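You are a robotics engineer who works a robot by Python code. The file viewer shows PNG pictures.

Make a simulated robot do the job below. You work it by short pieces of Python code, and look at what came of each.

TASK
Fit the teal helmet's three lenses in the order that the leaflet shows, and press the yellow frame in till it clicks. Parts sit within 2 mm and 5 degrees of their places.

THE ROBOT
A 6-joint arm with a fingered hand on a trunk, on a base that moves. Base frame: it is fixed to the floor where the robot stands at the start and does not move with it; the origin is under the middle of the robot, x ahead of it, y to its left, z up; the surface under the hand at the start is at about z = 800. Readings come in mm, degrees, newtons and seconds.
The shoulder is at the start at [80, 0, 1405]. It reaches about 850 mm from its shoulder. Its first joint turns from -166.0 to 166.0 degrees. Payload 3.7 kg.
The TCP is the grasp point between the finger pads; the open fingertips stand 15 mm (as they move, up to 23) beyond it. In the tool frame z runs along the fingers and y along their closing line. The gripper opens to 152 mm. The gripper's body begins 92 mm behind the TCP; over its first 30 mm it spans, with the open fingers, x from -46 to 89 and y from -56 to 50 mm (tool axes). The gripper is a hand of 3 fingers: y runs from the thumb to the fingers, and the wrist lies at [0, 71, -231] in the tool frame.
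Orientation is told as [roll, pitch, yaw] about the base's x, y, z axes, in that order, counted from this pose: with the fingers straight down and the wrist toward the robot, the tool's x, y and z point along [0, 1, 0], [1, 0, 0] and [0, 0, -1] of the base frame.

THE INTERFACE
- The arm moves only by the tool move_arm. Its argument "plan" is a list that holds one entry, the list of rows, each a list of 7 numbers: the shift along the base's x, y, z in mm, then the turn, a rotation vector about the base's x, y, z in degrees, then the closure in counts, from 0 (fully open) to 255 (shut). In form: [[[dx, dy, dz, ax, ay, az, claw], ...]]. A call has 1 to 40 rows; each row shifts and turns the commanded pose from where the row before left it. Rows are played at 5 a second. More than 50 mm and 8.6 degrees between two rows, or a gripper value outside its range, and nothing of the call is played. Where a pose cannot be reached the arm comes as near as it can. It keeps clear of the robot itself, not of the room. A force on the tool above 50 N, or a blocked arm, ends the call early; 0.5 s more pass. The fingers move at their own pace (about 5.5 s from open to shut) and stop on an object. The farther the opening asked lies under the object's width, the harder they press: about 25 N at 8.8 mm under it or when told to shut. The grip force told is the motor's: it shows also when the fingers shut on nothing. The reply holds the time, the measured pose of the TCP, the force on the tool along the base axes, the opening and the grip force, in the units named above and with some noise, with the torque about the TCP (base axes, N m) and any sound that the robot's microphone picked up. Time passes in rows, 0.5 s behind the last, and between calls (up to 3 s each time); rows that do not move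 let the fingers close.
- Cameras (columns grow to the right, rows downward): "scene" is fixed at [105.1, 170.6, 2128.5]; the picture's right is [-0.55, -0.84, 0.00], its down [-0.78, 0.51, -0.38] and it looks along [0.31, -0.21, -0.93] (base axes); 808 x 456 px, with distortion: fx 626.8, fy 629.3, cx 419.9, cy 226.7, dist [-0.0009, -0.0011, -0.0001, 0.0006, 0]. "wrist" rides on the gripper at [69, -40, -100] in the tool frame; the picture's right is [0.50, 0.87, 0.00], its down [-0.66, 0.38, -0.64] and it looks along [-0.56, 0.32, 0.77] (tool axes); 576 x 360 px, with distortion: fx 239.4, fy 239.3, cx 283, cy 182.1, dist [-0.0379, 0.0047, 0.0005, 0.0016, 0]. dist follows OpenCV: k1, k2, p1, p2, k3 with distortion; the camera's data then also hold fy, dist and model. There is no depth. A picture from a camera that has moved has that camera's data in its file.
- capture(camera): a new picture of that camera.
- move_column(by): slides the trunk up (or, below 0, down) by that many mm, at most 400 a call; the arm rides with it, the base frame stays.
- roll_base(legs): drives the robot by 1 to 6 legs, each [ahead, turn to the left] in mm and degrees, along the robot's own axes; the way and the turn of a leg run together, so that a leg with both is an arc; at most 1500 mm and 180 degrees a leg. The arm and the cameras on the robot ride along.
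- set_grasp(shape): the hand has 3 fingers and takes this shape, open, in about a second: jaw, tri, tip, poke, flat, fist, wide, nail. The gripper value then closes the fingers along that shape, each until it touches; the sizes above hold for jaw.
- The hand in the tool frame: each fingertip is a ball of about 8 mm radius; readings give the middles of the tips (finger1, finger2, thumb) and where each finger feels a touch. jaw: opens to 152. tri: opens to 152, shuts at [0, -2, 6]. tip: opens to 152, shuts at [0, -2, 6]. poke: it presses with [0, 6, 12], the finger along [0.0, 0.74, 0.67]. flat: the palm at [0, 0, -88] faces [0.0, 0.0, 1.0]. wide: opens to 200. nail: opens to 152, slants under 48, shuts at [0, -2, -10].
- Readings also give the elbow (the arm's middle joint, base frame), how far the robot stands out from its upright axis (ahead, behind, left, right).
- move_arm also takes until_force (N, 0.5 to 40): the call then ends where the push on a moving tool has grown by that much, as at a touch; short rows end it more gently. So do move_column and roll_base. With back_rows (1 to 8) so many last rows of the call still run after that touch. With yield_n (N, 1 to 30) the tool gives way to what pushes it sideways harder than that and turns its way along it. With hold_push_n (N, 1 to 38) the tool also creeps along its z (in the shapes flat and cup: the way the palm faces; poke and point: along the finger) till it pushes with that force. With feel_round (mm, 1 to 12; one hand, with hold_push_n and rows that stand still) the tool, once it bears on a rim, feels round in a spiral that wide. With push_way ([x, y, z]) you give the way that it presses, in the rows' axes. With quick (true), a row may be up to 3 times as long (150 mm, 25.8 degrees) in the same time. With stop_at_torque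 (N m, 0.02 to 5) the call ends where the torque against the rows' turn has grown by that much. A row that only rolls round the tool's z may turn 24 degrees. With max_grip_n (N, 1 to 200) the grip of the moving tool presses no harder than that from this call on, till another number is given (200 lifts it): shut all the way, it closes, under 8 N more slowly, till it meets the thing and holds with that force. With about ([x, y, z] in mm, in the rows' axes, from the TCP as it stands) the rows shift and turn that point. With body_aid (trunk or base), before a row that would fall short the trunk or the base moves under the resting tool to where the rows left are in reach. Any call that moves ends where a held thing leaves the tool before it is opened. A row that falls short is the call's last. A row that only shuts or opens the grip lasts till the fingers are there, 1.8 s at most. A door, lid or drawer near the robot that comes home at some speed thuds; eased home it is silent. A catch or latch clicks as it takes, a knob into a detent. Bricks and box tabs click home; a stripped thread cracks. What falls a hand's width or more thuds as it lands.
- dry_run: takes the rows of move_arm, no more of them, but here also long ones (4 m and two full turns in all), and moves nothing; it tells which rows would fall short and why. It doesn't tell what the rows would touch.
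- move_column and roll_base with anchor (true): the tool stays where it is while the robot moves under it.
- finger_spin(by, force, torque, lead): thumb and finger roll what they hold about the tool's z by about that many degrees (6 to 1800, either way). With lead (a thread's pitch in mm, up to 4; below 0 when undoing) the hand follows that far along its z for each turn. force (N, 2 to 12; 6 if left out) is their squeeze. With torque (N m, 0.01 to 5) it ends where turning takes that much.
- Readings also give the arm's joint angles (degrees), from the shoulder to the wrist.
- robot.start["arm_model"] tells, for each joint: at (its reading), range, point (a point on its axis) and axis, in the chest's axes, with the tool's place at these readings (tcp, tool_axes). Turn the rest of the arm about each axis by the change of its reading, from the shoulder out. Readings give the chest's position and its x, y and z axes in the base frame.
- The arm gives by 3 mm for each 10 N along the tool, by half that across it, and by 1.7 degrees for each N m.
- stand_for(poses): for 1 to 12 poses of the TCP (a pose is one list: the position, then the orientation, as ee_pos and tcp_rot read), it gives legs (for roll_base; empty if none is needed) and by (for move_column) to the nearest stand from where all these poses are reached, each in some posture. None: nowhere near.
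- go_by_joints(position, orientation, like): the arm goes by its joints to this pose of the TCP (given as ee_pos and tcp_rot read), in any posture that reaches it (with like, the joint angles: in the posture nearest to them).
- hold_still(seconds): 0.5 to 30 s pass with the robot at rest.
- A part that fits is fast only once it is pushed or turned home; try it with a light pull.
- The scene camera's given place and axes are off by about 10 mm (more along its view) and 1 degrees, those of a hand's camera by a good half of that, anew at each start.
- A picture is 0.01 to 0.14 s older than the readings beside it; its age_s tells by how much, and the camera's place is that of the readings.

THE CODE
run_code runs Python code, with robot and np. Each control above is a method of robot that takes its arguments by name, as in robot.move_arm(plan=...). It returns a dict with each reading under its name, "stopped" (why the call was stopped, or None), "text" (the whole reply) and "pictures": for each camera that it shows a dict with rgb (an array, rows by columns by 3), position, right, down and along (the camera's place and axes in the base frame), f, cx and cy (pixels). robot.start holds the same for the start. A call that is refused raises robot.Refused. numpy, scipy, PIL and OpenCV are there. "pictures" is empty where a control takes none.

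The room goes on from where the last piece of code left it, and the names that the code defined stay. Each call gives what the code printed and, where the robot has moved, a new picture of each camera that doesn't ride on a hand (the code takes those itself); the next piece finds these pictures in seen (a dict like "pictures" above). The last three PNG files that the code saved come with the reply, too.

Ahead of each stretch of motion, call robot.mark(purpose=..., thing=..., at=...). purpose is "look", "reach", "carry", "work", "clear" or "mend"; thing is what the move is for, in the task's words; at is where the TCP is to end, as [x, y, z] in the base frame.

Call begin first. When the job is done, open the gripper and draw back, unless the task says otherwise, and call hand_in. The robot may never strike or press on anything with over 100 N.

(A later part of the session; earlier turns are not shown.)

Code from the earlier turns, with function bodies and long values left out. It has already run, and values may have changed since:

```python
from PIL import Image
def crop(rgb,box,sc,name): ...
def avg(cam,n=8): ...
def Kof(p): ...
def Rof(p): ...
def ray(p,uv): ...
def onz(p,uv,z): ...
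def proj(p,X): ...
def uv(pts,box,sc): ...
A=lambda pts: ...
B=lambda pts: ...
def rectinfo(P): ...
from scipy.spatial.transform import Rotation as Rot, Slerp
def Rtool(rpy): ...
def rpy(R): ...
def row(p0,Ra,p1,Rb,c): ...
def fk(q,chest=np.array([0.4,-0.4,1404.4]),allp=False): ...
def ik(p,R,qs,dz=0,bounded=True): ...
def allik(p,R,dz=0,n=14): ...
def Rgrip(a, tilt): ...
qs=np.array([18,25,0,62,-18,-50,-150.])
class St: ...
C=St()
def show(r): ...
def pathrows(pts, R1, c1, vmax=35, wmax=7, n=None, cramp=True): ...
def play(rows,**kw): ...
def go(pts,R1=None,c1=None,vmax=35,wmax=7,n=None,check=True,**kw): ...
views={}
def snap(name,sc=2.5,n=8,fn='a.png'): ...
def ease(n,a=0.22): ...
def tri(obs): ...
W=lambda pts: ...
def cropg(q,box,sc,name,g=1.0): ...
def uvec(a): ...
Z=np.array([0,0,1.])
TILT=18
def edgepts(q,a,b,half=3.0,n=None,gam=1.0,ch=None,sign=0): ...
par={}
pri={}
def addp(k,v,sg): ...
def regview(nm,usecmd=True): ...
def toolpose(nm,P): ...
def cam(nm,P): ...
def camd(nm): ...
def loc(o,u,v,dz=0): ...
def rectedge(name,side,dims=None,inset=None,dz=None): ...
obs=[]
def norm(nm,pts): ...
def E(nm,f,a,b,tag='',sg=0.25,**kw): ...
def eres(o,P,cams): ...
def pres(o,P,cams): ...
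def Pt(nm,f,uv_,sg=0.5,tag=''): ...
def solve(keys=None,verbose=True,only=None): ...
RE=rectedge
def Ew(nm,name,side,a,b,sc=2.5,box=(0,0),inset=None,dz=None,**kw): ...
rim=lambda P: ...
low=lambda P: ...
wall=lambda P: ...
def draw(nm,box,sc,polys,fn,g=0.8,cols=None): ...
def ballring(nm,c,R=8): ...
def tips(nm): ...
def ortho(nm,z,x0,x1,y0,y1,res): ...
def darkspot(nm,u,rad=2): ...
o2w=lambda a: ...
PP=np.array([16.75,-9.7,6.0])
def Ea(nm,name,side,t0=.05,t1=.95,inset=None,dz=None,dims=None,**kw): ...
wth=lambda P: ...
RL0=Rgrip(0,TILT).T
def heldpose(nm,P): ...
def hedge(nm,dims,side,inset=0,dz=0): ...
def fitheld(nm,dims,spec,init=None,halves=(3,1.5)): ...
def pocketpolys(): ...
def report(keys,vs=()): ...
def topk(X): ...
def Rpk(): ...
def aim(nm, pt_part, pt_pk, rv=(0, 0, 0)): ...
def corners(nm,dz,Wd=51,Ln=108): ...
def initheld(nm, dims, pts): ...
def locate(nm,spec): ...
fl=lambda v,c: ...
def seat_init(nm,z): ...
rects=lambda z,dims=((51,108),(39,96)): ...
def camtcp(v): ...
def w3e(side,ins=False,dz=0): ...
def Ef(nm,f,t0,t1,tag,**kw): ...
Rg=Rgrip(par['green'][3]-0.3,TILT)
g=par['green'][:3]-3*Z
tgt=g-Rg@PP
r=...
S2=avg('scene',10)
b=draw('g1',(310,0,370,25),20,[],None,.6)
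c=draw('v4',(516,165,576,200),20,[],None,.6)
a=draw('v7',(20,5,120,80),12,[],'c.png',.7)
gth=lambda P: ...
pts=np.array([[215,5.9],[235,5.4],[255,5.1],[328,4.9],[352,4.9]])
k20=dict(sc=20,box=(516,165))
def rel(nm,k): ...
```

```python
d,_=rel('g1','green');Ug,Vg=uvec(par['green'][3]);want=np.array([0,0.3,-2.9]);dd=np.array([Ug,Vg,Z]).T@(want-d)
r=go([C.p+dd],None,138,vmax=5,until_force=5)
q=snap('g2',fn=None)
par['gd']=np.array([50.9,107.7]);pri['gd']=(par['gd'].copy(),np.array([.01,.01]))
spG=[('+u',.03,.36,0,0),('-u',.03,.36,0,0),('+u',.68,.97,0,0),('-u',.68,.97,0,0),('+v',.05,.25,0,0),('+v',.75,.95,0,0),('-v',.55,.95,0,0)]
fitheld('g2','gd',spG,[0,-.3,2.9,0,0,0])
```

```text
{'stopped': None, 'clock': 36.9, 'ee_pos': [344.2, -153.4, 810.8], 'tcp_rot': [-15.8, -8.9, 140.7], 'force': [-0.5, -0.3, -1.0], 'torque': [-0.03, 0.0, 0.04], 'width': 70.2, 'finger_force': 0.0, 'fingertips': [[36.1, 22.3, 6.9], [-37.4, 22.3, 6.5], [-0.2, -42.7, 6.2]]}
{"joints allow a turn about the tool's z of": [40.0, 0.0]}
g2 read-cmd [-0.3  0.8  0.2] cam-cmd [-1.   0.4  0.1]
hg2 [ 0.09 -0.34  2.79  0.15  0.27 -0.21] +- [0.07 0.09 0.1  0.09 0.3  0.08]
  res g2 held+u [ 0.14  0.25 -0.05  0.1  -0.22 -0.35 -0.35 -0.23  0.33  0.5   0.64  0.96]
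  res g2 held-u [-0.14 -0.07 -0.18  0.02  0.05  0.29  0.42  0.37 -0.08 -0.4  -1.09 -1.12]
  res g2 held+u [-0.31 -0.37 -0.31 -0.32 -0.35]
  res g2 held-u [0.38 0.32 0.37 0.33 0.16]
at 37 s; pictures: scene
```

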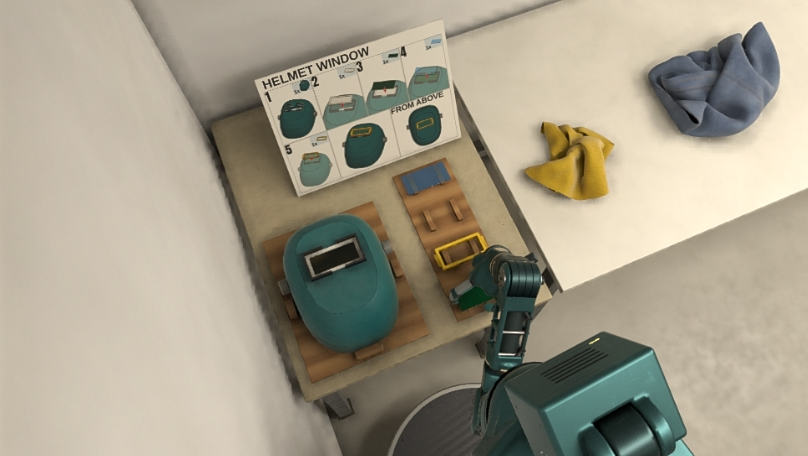

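```python
r=play([[0,0,0,0,0,0,166]],max_grip_n=7)
q=snap('g3');fitheld('g3','gd',spG,[-.5,1,3,0,0,0],halves=(5,3,1.5))
```

```text
{'stopped': None, 'clock': 38.2, 'ee_pos': [344.3, -153.3, 810.7], 'tcp_rot': [-15.6, -9.0, 140.8], 'force': [-1.2, -0.2, 0.7], 'torque': [0.0, 0.0, -0.03], 'width': 54.3, 'finger_force': 6.2, 'fingertips': [[32.0, 18.5, 5.9], [-21.4, 12.0, 2.7], [-0.8, -35.4, 5.8]]}
{'mean force': [0.23, -0.05, 0.23], 'touch': [[28.9, 12.1, 5.9], None, [3.0, -31.1, 5.3]], "joints allow a turn about the tool's z of": [40.0, 0.0]}
g3 read-cmd [-0.2  0.9  0.1] cam-cmd [-1.4  0.5 -0.3]
hg3 [ 0.02  0.53  3.29  0.59  0.53 -0.17] +- [0.06 0.09 0.1  0.09 0.3  0.08]
  res g3 held-v [ 0.17  0.23 -0.13 -0.32 -0.69 -0.64 -0.48 -0.02  0.45  0.67  1.    0.19]
at 38 s; pictures: scene, a.png
```

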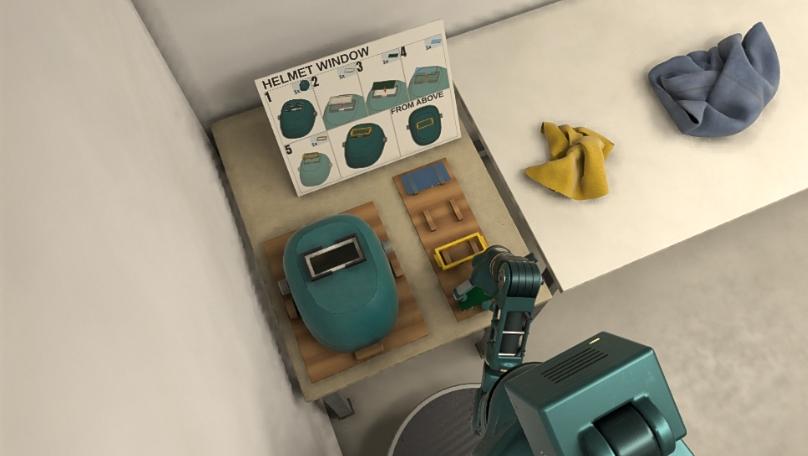

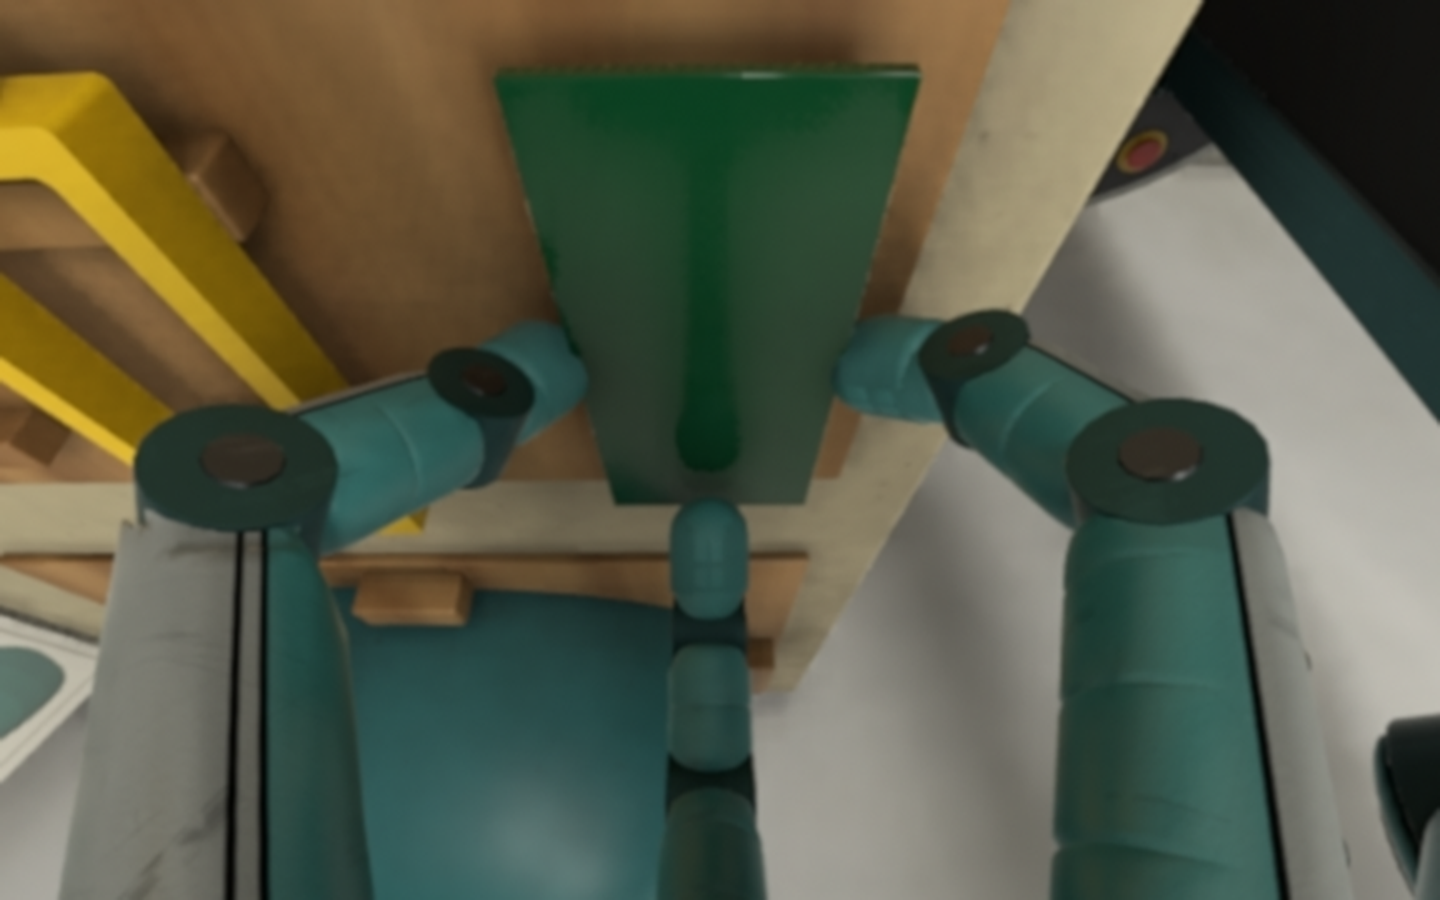

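```python
pk=par['pocket'][:3].copy();U,V=uvec(par['pocket'][3])
robot.mark(purpose='carry',thing='dark green lens',at=[float(x) for x in pk-5*Z-Rg@PP])
r=robot.move_column(by=100);C.last=r;C.p=C.p+100*Z;show(r)
q=snap('g4');fitheld('g4','gd',spG,par['hg3'],halves=(5,3,1.5))
```

```text
{'stopped': None, 'clock': 40.0, 'ee_pos': [345.8, -154.8, 910.2], 'tcp_rot': [-15.6, -9.0, 140.8], 'force': [-0.1, -0.3, -0.2], 'torque': [-0.01, -0.01, 0.02], 'width': 55.2, 'finger_force': 5.1, 'fingertips': [[32.0, 18.5, 5.9], [-24.2, 14.3, 4.0], [-0.8, -35.4, 5.8]]}
{'touch': [[28.9, 13.2, 5.6], None, [2.8, -30.6, 5.8]]}
g4 read-cmd [ 1.3 -0.6 -0.4] cam-cmd [-0.4 -0.9  0.4]
hg4 [-0.15 -0.53  3.38  1.42 -1.   -0.32] +- [0.07 0.09 0.1  0.1  0.36 0.08]
at 40 s; pictures: scene, a.png
```

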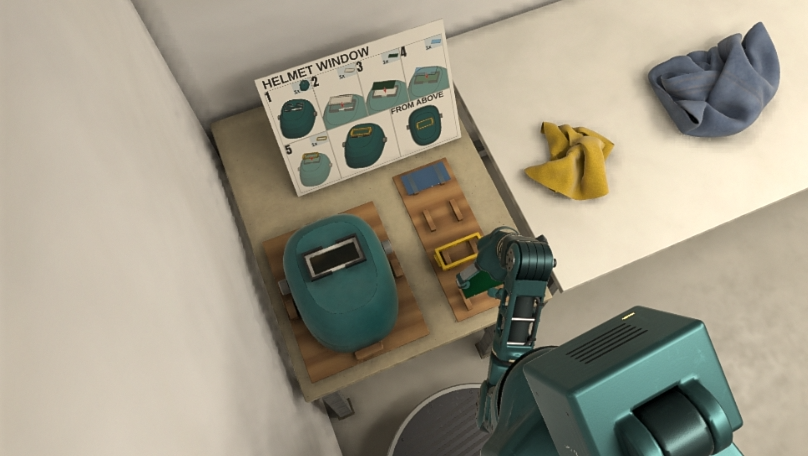

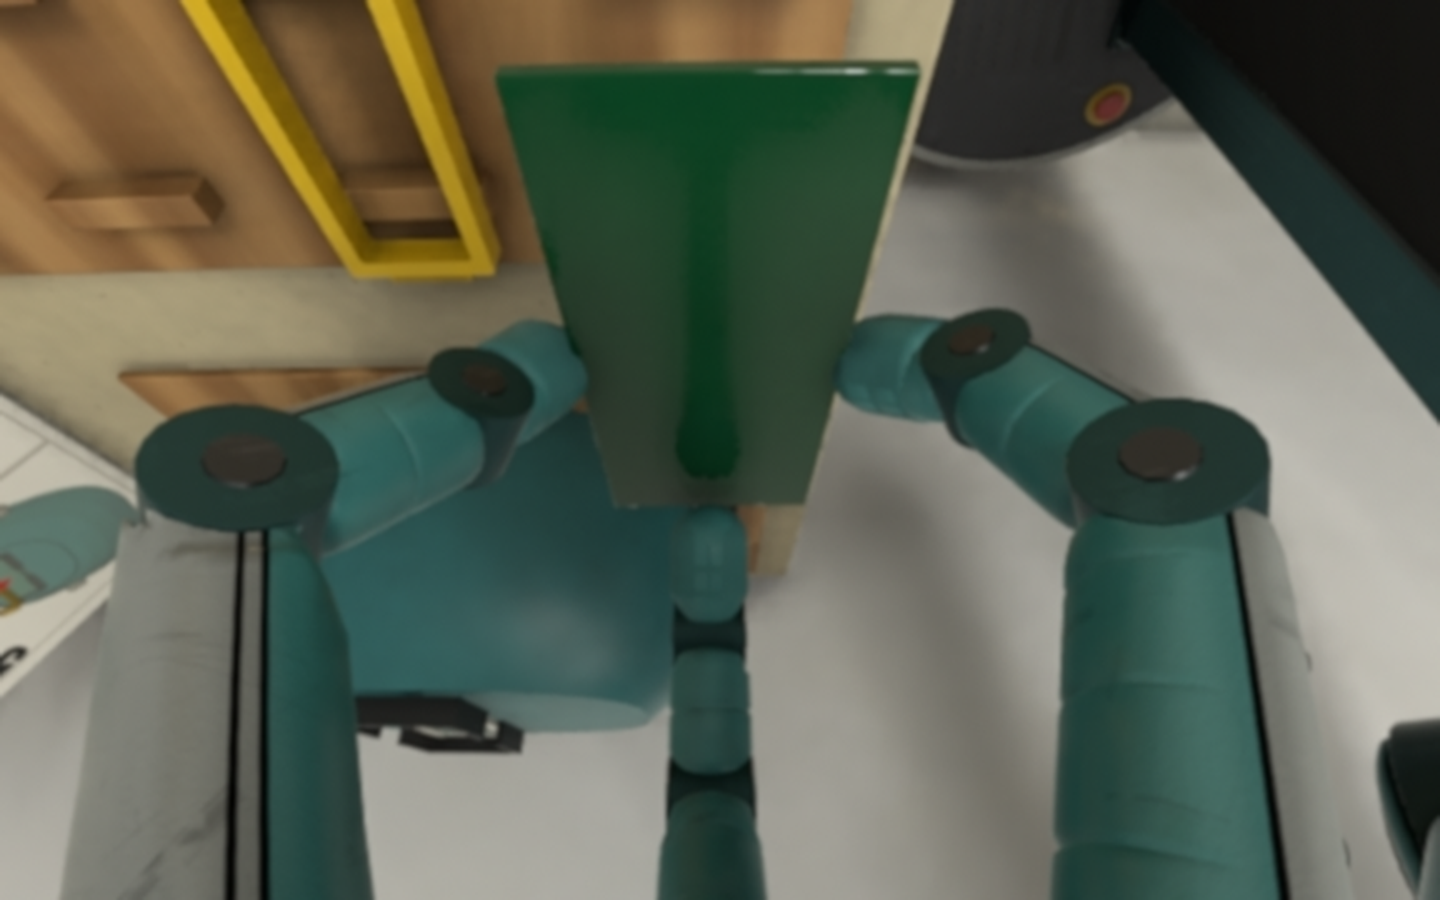

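```python
spGb=spG[:4]+[('+v',.75,.95,0,0),('-v',.05,.55,0,-2.8)]
fitheld('g4','gd',spGb,par['hg3'],halves=(3,1.5))
cp,cR,pt,Rt=aim('g4',[0,0,-2.8],[0,0.5,4.5])
print(cp,rpy(cR))
r=go([[385,-145,985],cp+[-25,-70,28],cp],cR,vmax=28)
q=snap('g5');regview('g5')
draw('g5',(170,5,400,215),6,pocketpolys(),'c.png',0.55);
```

```text
hg4 [-0.13  0.6   3.23  1.1  -0.85 -0.3 ] +- [0.1  0.08 0.12 0.17 0.64 0.07]
[541.   83.3 952.2] [-14.3  -9.1 140.5]
{'stopped': None, 'clock': 43.7, 'ee_pos': [543.1, 82.7, 952.5], 'tcp_rot': [-14.4, -9.3, 140.6], 'force': [0.9, 0.9, 0.2], 'torque': [0.01, 0.02, 0.0], 'width': 53.5, 'finger_force': 3.3, 'fingertips': [[32.0, 18.5, 5.9], [-21.4, 13.2, 4.8], [-0.8, -35.4, 5.8]]}
{'touch': [[28.9, 13.3, 5.6], None, [2.9, -31.0, 6.1]], "joints allow a turn about the tool's z of": [30.0, -40.0]}
g5 read-cmd [ 2.1 -0.6  0.3] cam-cmd [ 0.4 -1.  -0. ]
at 44 s; pictures: scene, a.png, c.png
```

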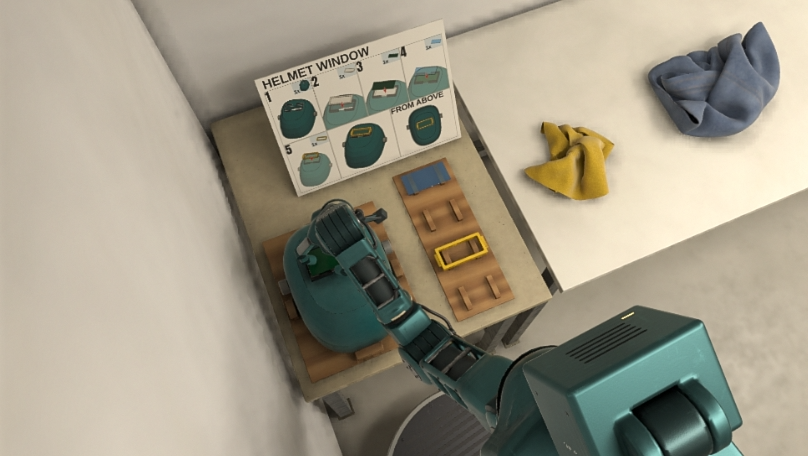

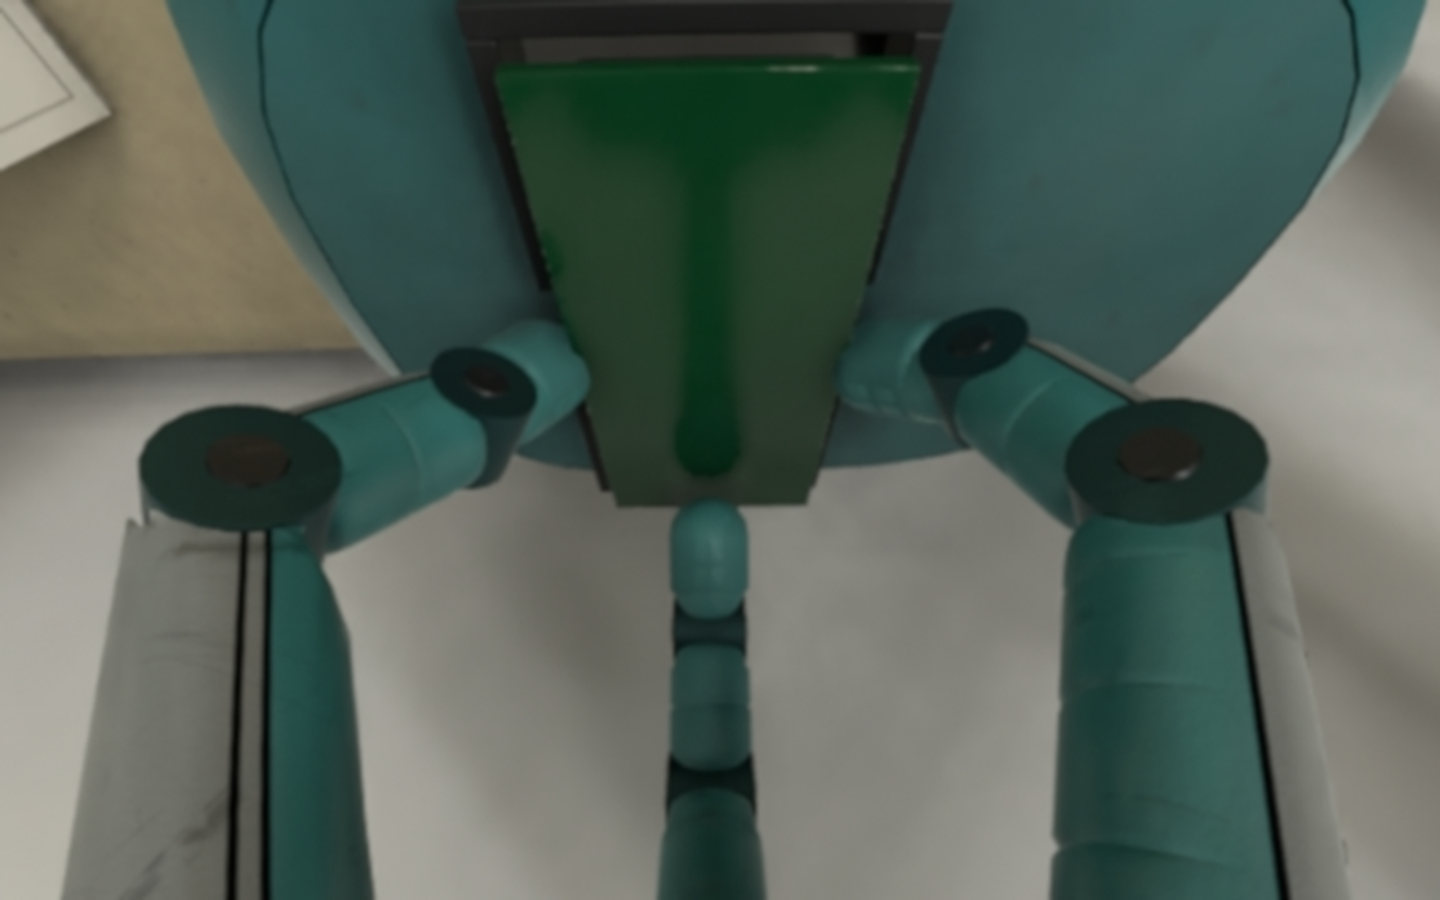

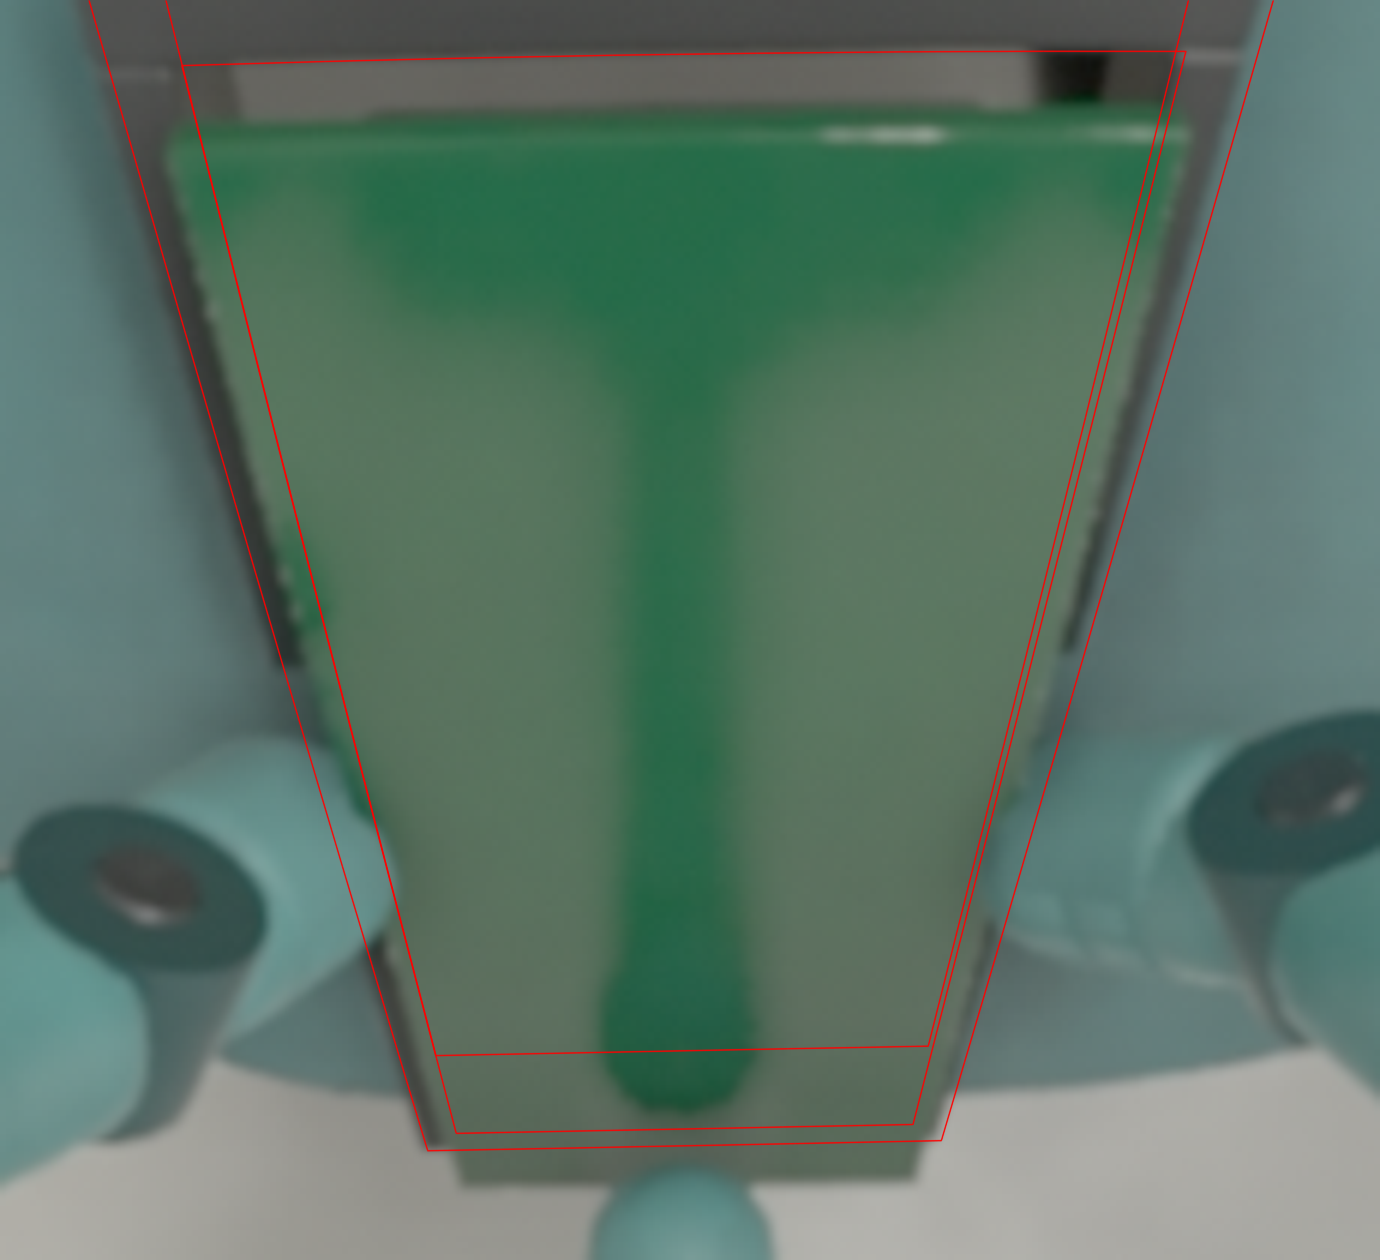

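```python
def locate2(nm,segs):
    pri['d'+nm]=(np.zeros(6),np.array([.8,.8,.6,.12,.12,.12]))
    obs[:]=[o for o in obs if not(o['v']==nm and o['tag'].startswith('pocket'))]
    for sd,a,b,kw in segs: Ew(nm,'pocket',sd,a,b,**kw)
    solve(['d'+nm],only=[nm],verbose=False)
k6=dict(sc=6,box=(170,5));cb=np.array([-.5,.5,1.])
locate2('g5',[('+u',[90,20],[170,290],dict(half=2.5,ch=cb,sign=1,**k6)),('+u',[180,330],[274,650],dict(half=2,ch=cb,sign=1,**k6)),('-u',[1255,20],[1080,630],dict(half=2,ch=cb,sign=-1,**k6)),
 ('+u',[368,960],[422,1135],dict(half=1.5,ch=cb,sign=1,**k6)),('-u',[992,940],[936,1130],dict(half=1.5,ch=cb,sign=-1,**k6)),('-v',[260,62],[1010,48],dict(half=2,inset=wall,**k6)),('+v',[430,1150],[446,1150],dict(half=2,**k6))])
def fitdark(nm,init,dims='gd',th=2.8):
    addp('h'+nm,init,[3,3,3,3,3,3]);cg=np.array([-.6,1,-.4])
    for half in(2.5,1.5):
        obs[:]=[o for o in obs if not(o['v']==nm and o['tag'].startswith('held'))]
        for side,t0,t1,dz,kw in (('+u',.03,.3,0,dict(ch=cg,sign=-1)),('-u',.03,.3,0,dict(ch=cg,sign=1)),('+u',.65,.86,0,dict(ch=cg,sign=-1,sg=.5)),('+u',.94,.99,0,{}),('-u',.93,.99,0,{}),('+v',.05,.25,0,{}),('+v',.75,.95,0,{}),('-v',.05,.95,-th,dict(ch=cg))):
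            Ef(nm,hedge(nm,dims,side,0,dz),t0,t1,'held'+side,half=half,**kw)
        solve(['h'+nm],only=[nm],verbose=False)
fitdark('g5',par['hg4']);report(['dg5','hg5'],['g5']);corners('g5',-2.8)
qq=camd('g5');print('gap ends',topk(onz(qq,uv([[288,668],[1068,655]],(170,5),6),pk[2])),'near outer',topk(onz(qq,W([[480,8],[700,2]]),pk[2])))
```

```text
dg5 [-0.49  0.15 -0.08  0.04 -0.02 -0.13]
hg5 [-0.31  0.42  3.12  1.23 -0.17  0.18]
   g5 pocket+u 0.05 0.09
   g5 pocket+u -0.02 0.04
   g5 pocket-u 0.05 0.07
   g5 pocket+u 0.01 0.06
   g5 pocket-u -0.13 0.19
   g5 pocket-v -0.01 0.12
   g5 pocket+v 0.07 0.06
   g5 held+u 0.02 0.08
   g5 held-u -0.04 0.08
   g5 held+u 0.09 0.08
   g5 held+u -0.24 0.04
   g5 held-u 0.25 0.01
   g5 held+v -0.14 0.02
   g5 held+v -0.01 0.04
   g5 held-v 0.04 0.28
centre [-0.39  0.45  7.21] rot [0.24 0.72 0.3 ]
[[ 24.8   54.59   4.31]
 [-26.2   54.32   4.95]
 [ 25.36 -53.41   3.86]
 [-25.64 -53.67   4.5 ]]
tips [[-32.16   0.73   4.94]
 [ -0.75  42.16  18.26]
 [ 30.92   2.23   4.48]]
gap ends [[ 29.  -14.1   0. ]
 [-29.3 -13.9   0. ]] near outer [[ 26.9 -58.    0. ]
 [  0.5 -58.    0. ]]
at 44 s; pictures: none, as the robot has not moved
```

```python
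def insert(nm,th,zb,v=0.4,rv=(0,0,0),uf=2.5):
    cp,cR,_,_=aim(nm,[0,0,-th],[0,v,zb],rv);d=cp-C.p;rvv=Rot.from_matrix(cR@C.R.T).as_rotvec(degrees=True)
    fz=np.array([.06,.12,.16,.18,.18,.18,.12]);fx=np.array([.6,.4,0,0,0,0,0])
    return play([[float(x) for x in(d[0]*a,d[1]*a,d[2]*b,*(rvv*a),C.c)] for a,b in zip(fx,fz)],until_force=uf)
r=insert('g5',2.8,-5.4,rv=(0.1,0.4,0))
q=snap('g6');regview('g6');par['dg6']=par['dg5'].copy()
draw('g6',(170,5,400,215),6,[],'c.png',0.55);
```

```text
{'stopped': None, 'clock': 45.6, 'ee_pos': [541.0, 81.5, 942.5], 'tcp_rot': [-14.5, -8.7, 140.0], 'force': [-0.3, 0.1, 0.0], 'torque': [0.01, -0.01, 0.0], 'width': 53.9, 'finger_force': 1.7, 'fingertips': [[31.6, 19.6, 6.3], [-26.1, 14.9, 4.4], [-0.8, -35.4, 5.8]]}
{'touch': [[29.6, 12.9, 6.1], None, [3.0, -32.4, 6.5]], "joints allow a turn about the tool's z of": [30.0, -40.0]}
g6 read-cmd [-0.4 -1.6  0.2] cam-cmd [ 0.  -0.4  1.5]
at 46 s; pictures: scene, a.png, c.png
```

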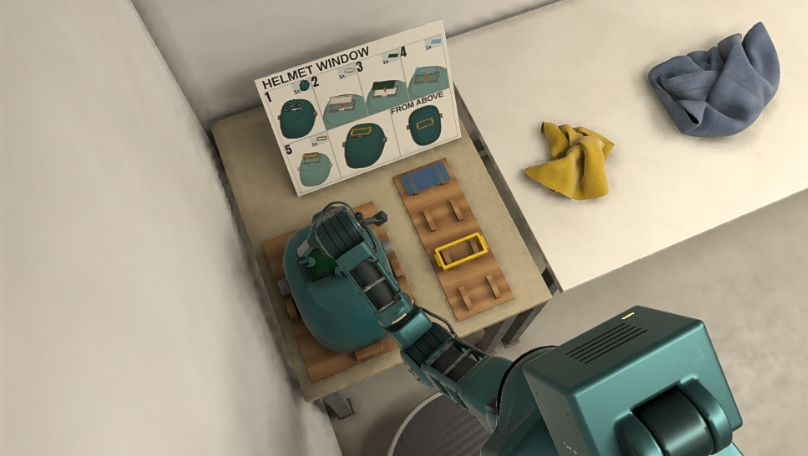

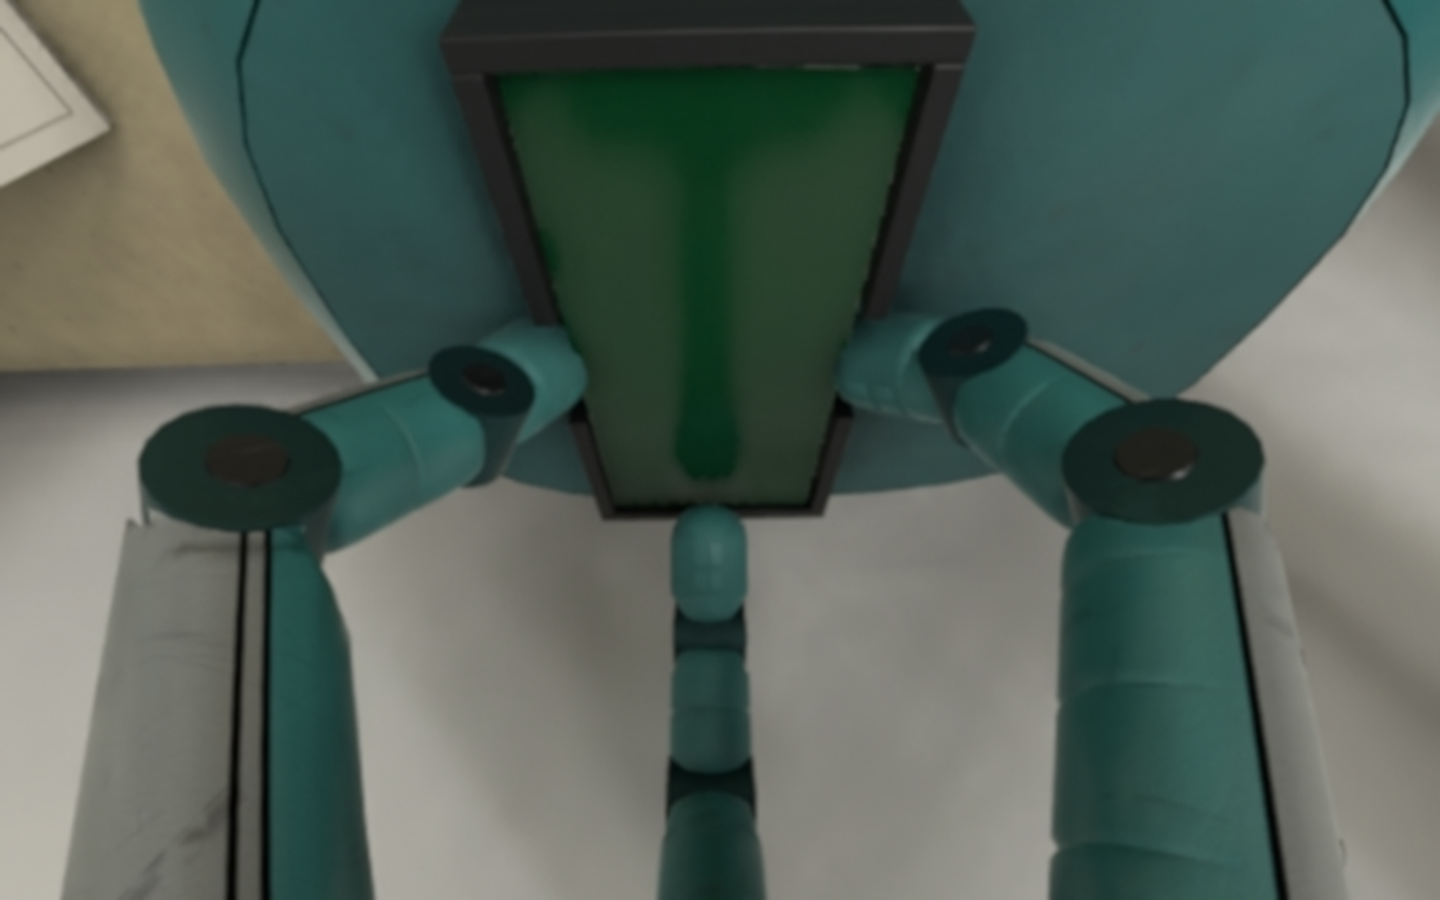

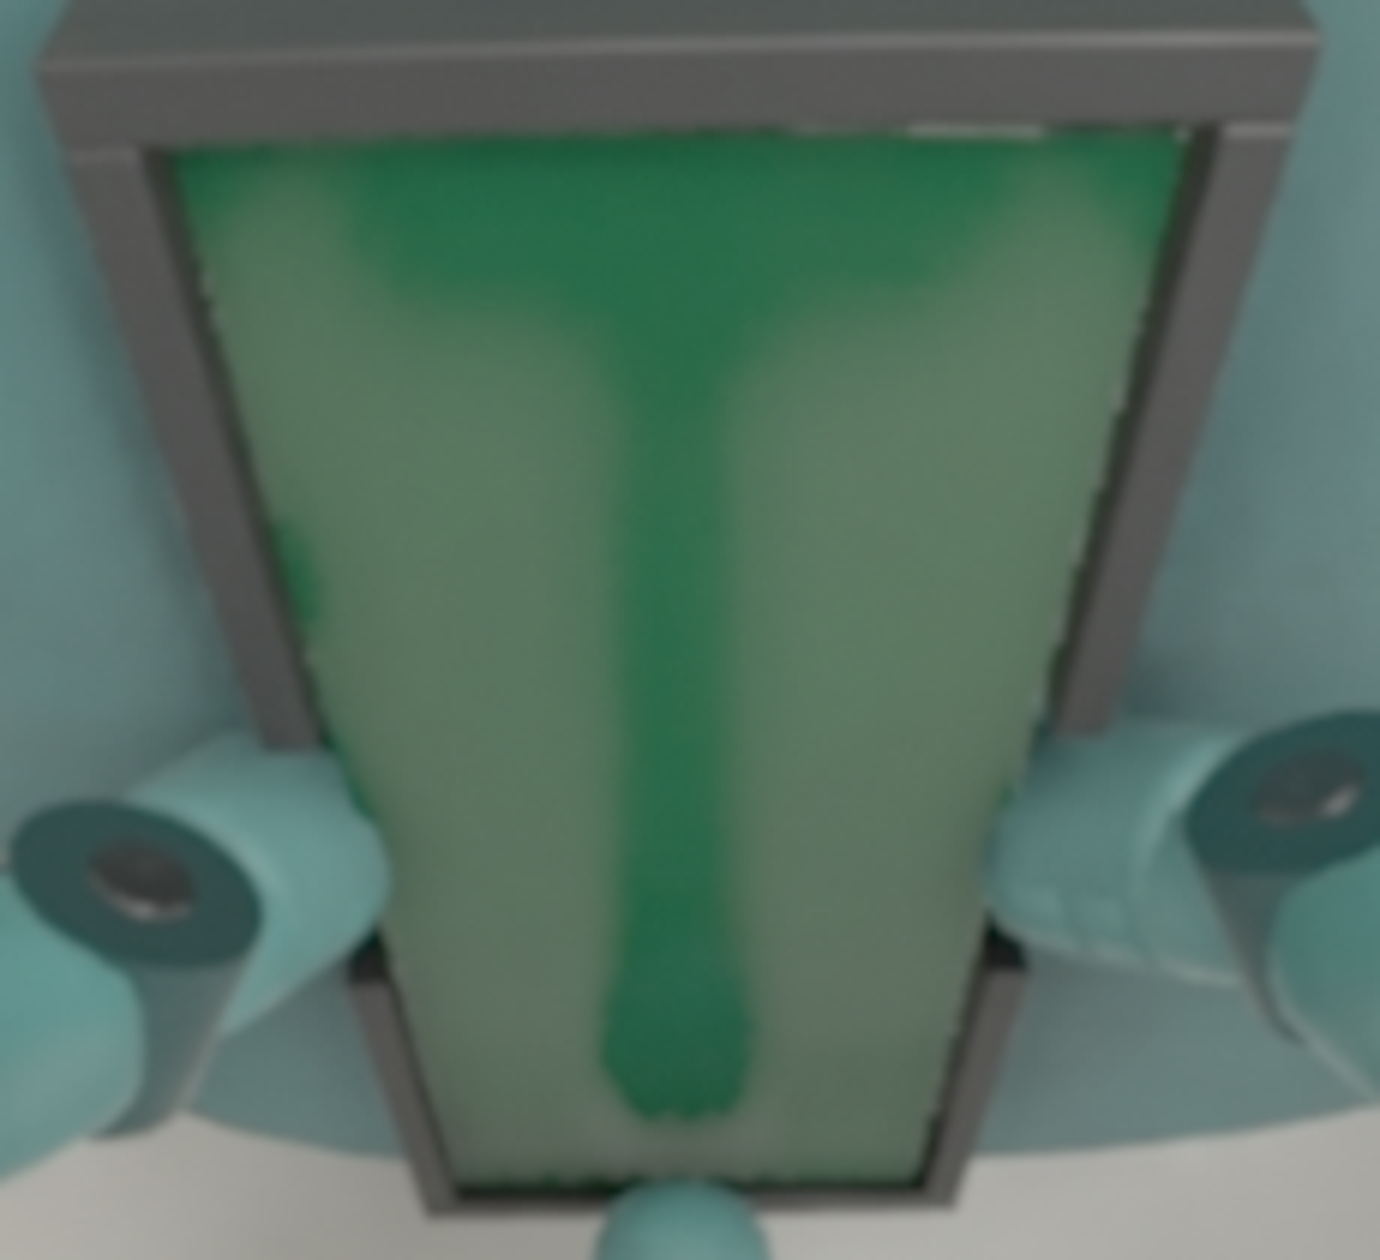

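```python
robot.mark(purpose='clear',thing='dark green lens',at=[float(x) for x in C.p+1.5*V])
r=play([fl(0.7*V-0.3*Z,150),fl(0.8*V,140)])
q=snap('g7');regview('g7');par['dg7']=par['dg5'].copy()
spPg=[('+u',.06,.33,dict(ch=cb)),('-u',.06,.33,dict(ch=cb)),('+u',.68,.85,dict(ch=cb)),('-u',.68,.85,dict(ch=cb)),('+v',.03,.25,{}),('+v',.72,.97,{}),('-v',.45,.9,dict(inset=wall))]
locate('g7',spPg)
draw('g7',(170,5,400,215),6,rects(-6.5,((51,108),)),'c.png',0.55);
```

```text
{'stopped': None, 'clock': 47.6, 'ee_pos': [542.2, 82.7, 941.4], 'tcp_rot': [-14.5, -8.6, 140.1], 'force': [-0.6, 0.1, 0.6], 'torque': [0.0, -0.01, 0.0], 'width': 62.4, 'finger_force': 0.0, 'fingertips': [[32.2, 18.5, 4.5], [-28.9, 16.6, 4.3], [0.2, -37.8, 5.0]]}
{'touch': [None, None, [4.4, -37.0, 11.5]], "joints allow a turn about the tool's z of": [30.0, -40.0]}
g7 read-cmd [ 0.5 -1.9 -0.6] cam-cmd [-0.9  0.1  0.7]
dg7 [-0.25  0.13  0.28  0.14 -0.06 -0.11]
   g7 pocket+u 0.09 0.1
   g7 pocket-u -0.04 0.05
   g7 pocket+u -0.14 0.0
   g7 pocket-u 0.06 0.09
   g7 pocket+v -0.05 0.02
   g7 pocket+v 0.07 0.06
   g7 pocket-v -0.0 0.1
at 48 s; pictures: scene, a.png, c.png
```

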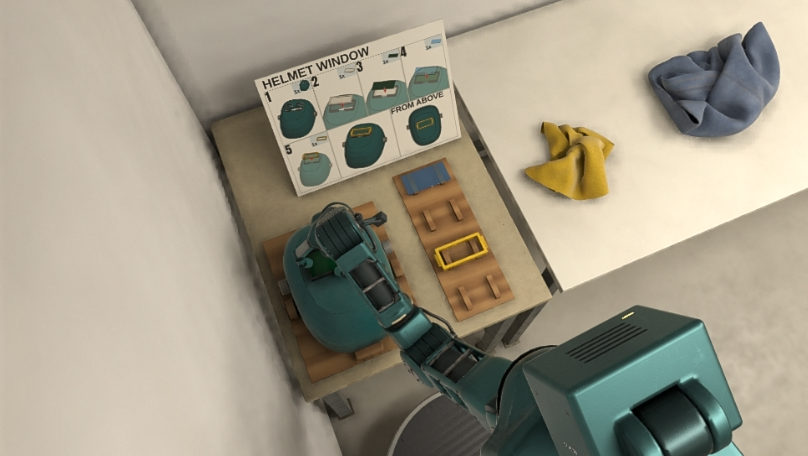

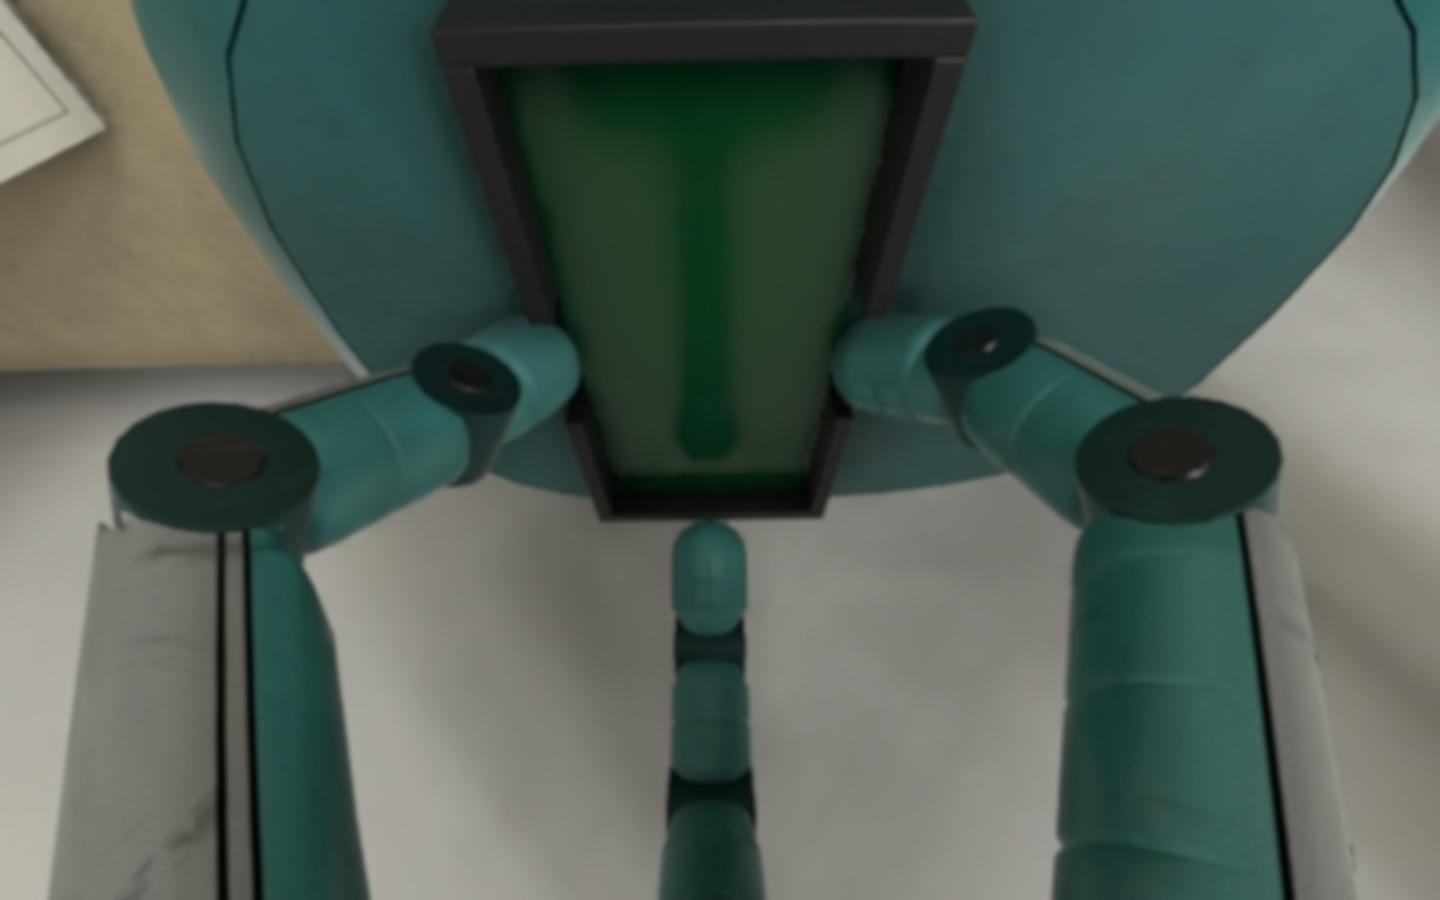

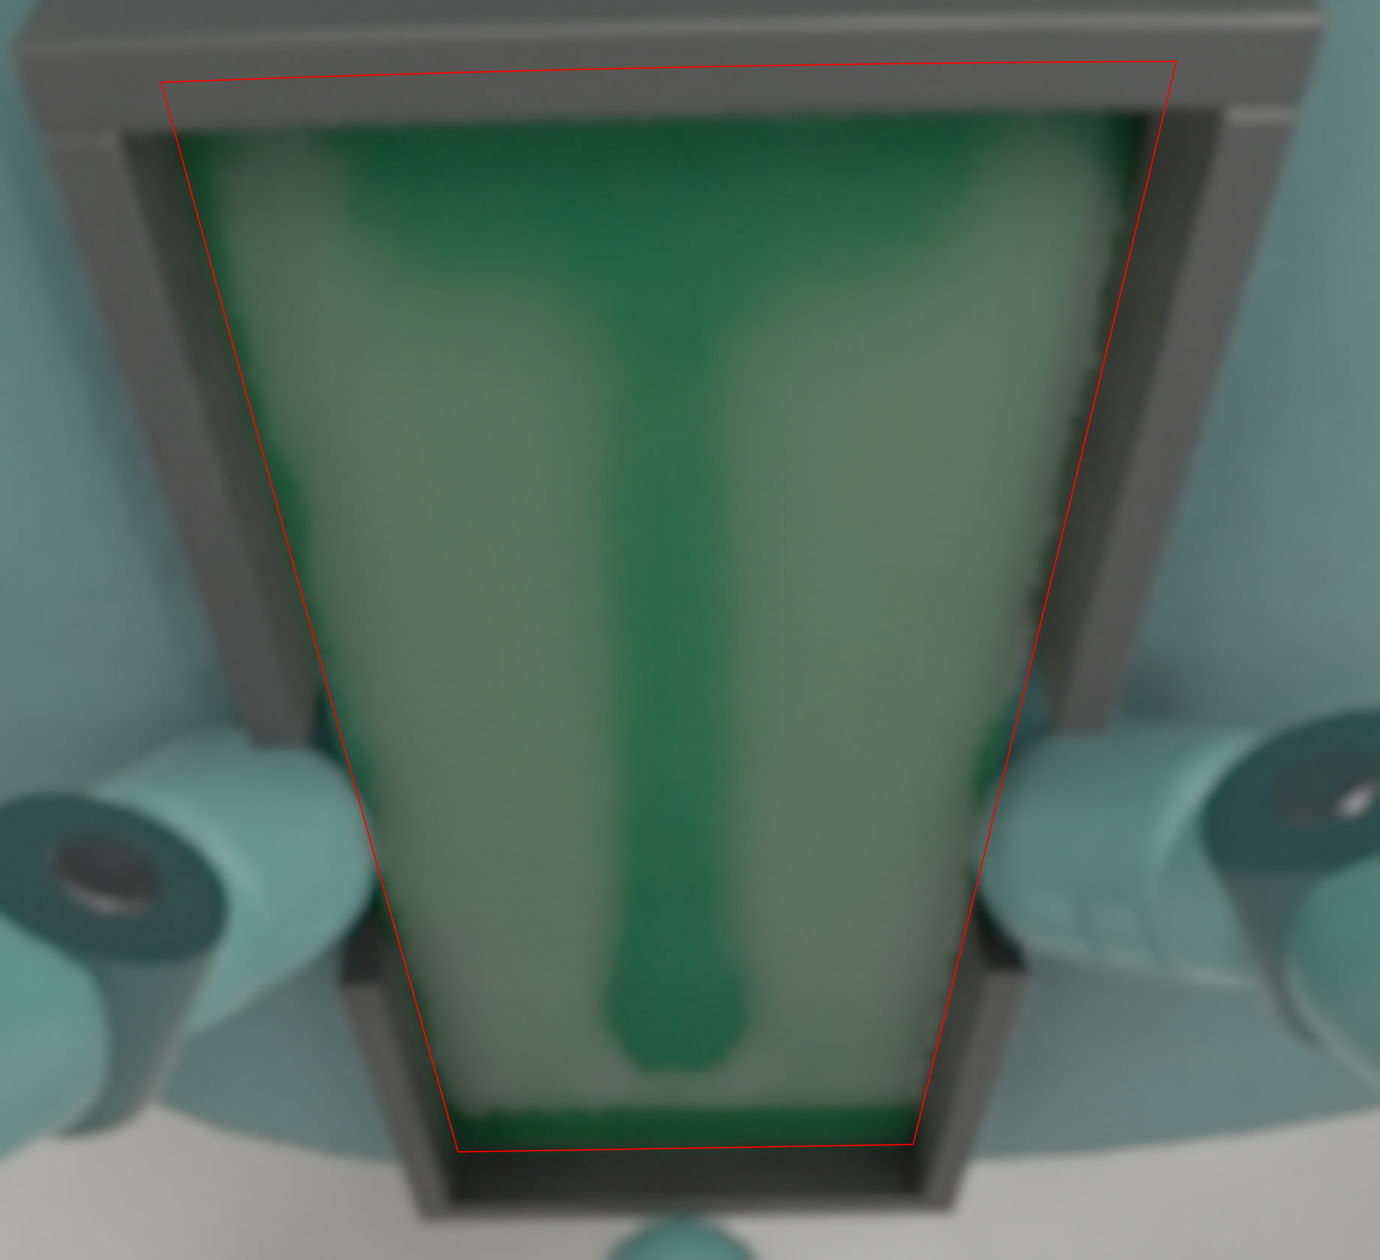

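```python
print('leaflet foot',onz(camd('S0'),[[298,197],[461,137]],782))
Rg=Rgrip(par['blue'][3]-0.2,TILT);tgt=par['blue'][:3]-2*Z-Rg@PP
print(ik(tgt+76*Z,Rg,qs,-70),ik(tgt,Rg,qs,-130))
up=[fl(1.5*Z,138),fl(4*Z,136),fl(8*Z,134)]
p_=C.p.copy();c_=C.c;C.p=p_+13.5*Z;C.c=134
rest=pathrows([C.p+[0,-10,25],[560,-110,1000],tgt+[-10,10,130],tgt+76*Z],Rg,134,vmax=32);C.p=p_;C.c=c_
rows=up+rest;print(np.cumsum(np.array(rows)[:,:3],0)+C.p);t=robot.dry_run(plan=[rows])['text'];print(t[:200])
if t.startswith('every'):
    robot.mark(purpose='reach',thing='blue lens',at=[float(x) for x in tgt])
    r=play(rows);snap('b0',fn=None);regview('b0')
    if not r['stopped']:
        r=robot.move_column(by=-60);C.last=r;C.p=C.p-60*Z;show(r)
        q=snap('b1');regview('b1')
```

```text
leaflet foot [[ 765.5   48.1  782. ]
 [ 689.2 -367.3  782. ]]
(array([  25.5,   49.8,    0. ,   42.6,    5.1,  -58.6, -160.7]), np.float64(3.1024138587987235e-13)) (array([  25.5,   50.5,    0. ,   37.5,    5.4,  -54.2, -161.2]), np.float64(2.5987272087599132e-11))
[[ 541.7   84.6  943.5]
 [ 541.7   84.6  947.5]
 [ 541.7   84.6  955.5]
 [ 541.8   81.9  959.1]
 [ 543.    70.1  965.4]
 [ 546.    48.5  971.1]
 [ 551.1   19.5  975. ]
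 [ 557.3   -9.6  976.2]
 [ 564.4  -38.4  975.4]
 [ 572.6  -66.9  972.5]
 [ 581.7  -94.7  967.5]
 [ 591.8 -121.7  960.1]
 [ 602.9 -147.4  950.2]
 [ 614.7 -171.2  936.9]
 [ 626.9 -191.9  919.5]
 [ 635.3 -204.   902.6]
 [ 639.3 -208.8  890.6]
 [ 640.2 -209.8  886.3]]
every row is in reach
fingertips at the last pose, as now bent (base frame): [[604.0, -220.0, 875.0], [647.0, -174.0, 893.0], [671.0, -233.0, 875.0]]
{'stopped': None, 'clock': 51.9, 'ee_pos': [640.5, -210.9, 886.2], 'tcp_rot': [-15.6, -8.9, 140.6], 'force': [0.5, -0.2, 0.6], 'torque': [0.0, 0.0, 0.01], 'width': 72.0, 'finger_force': 0.1, 'fingertips': [[37.6, 22.1, 6.1], [-38.4, 21.4, 5.3], [-0.1, -43.7, 5.5]]}
{"joints allow a turn about the tool's z of": [30.0, 0.0]}
b0 read-cmd [ 0.3 -1.1 -0.1] cam-cmd [0.3 0.6 0.8]
{'stopped': None, 'clock': 53.2, 'ee_pos': [639.2, -211.1, 825.8], 'tcp_rot': [-15.5, -8.9, 140.5], 'force': [-0.6, -0.2, -1.0], 'torque': [0.0, -0.01, 0.0], 'width': 72.0, 'finger_force': 0.0, 'fingertips': [[37.6, 22.1, 6.1], [-38.4, 21.4, 5.3], [-0.1, -43.7, 5.5]]}
b1 read-cmd [-1.  -1.3 -0.5] cam-cmd [-0.4  0.1 -0.3]
at 53 s; pictures: scene, a.png
```

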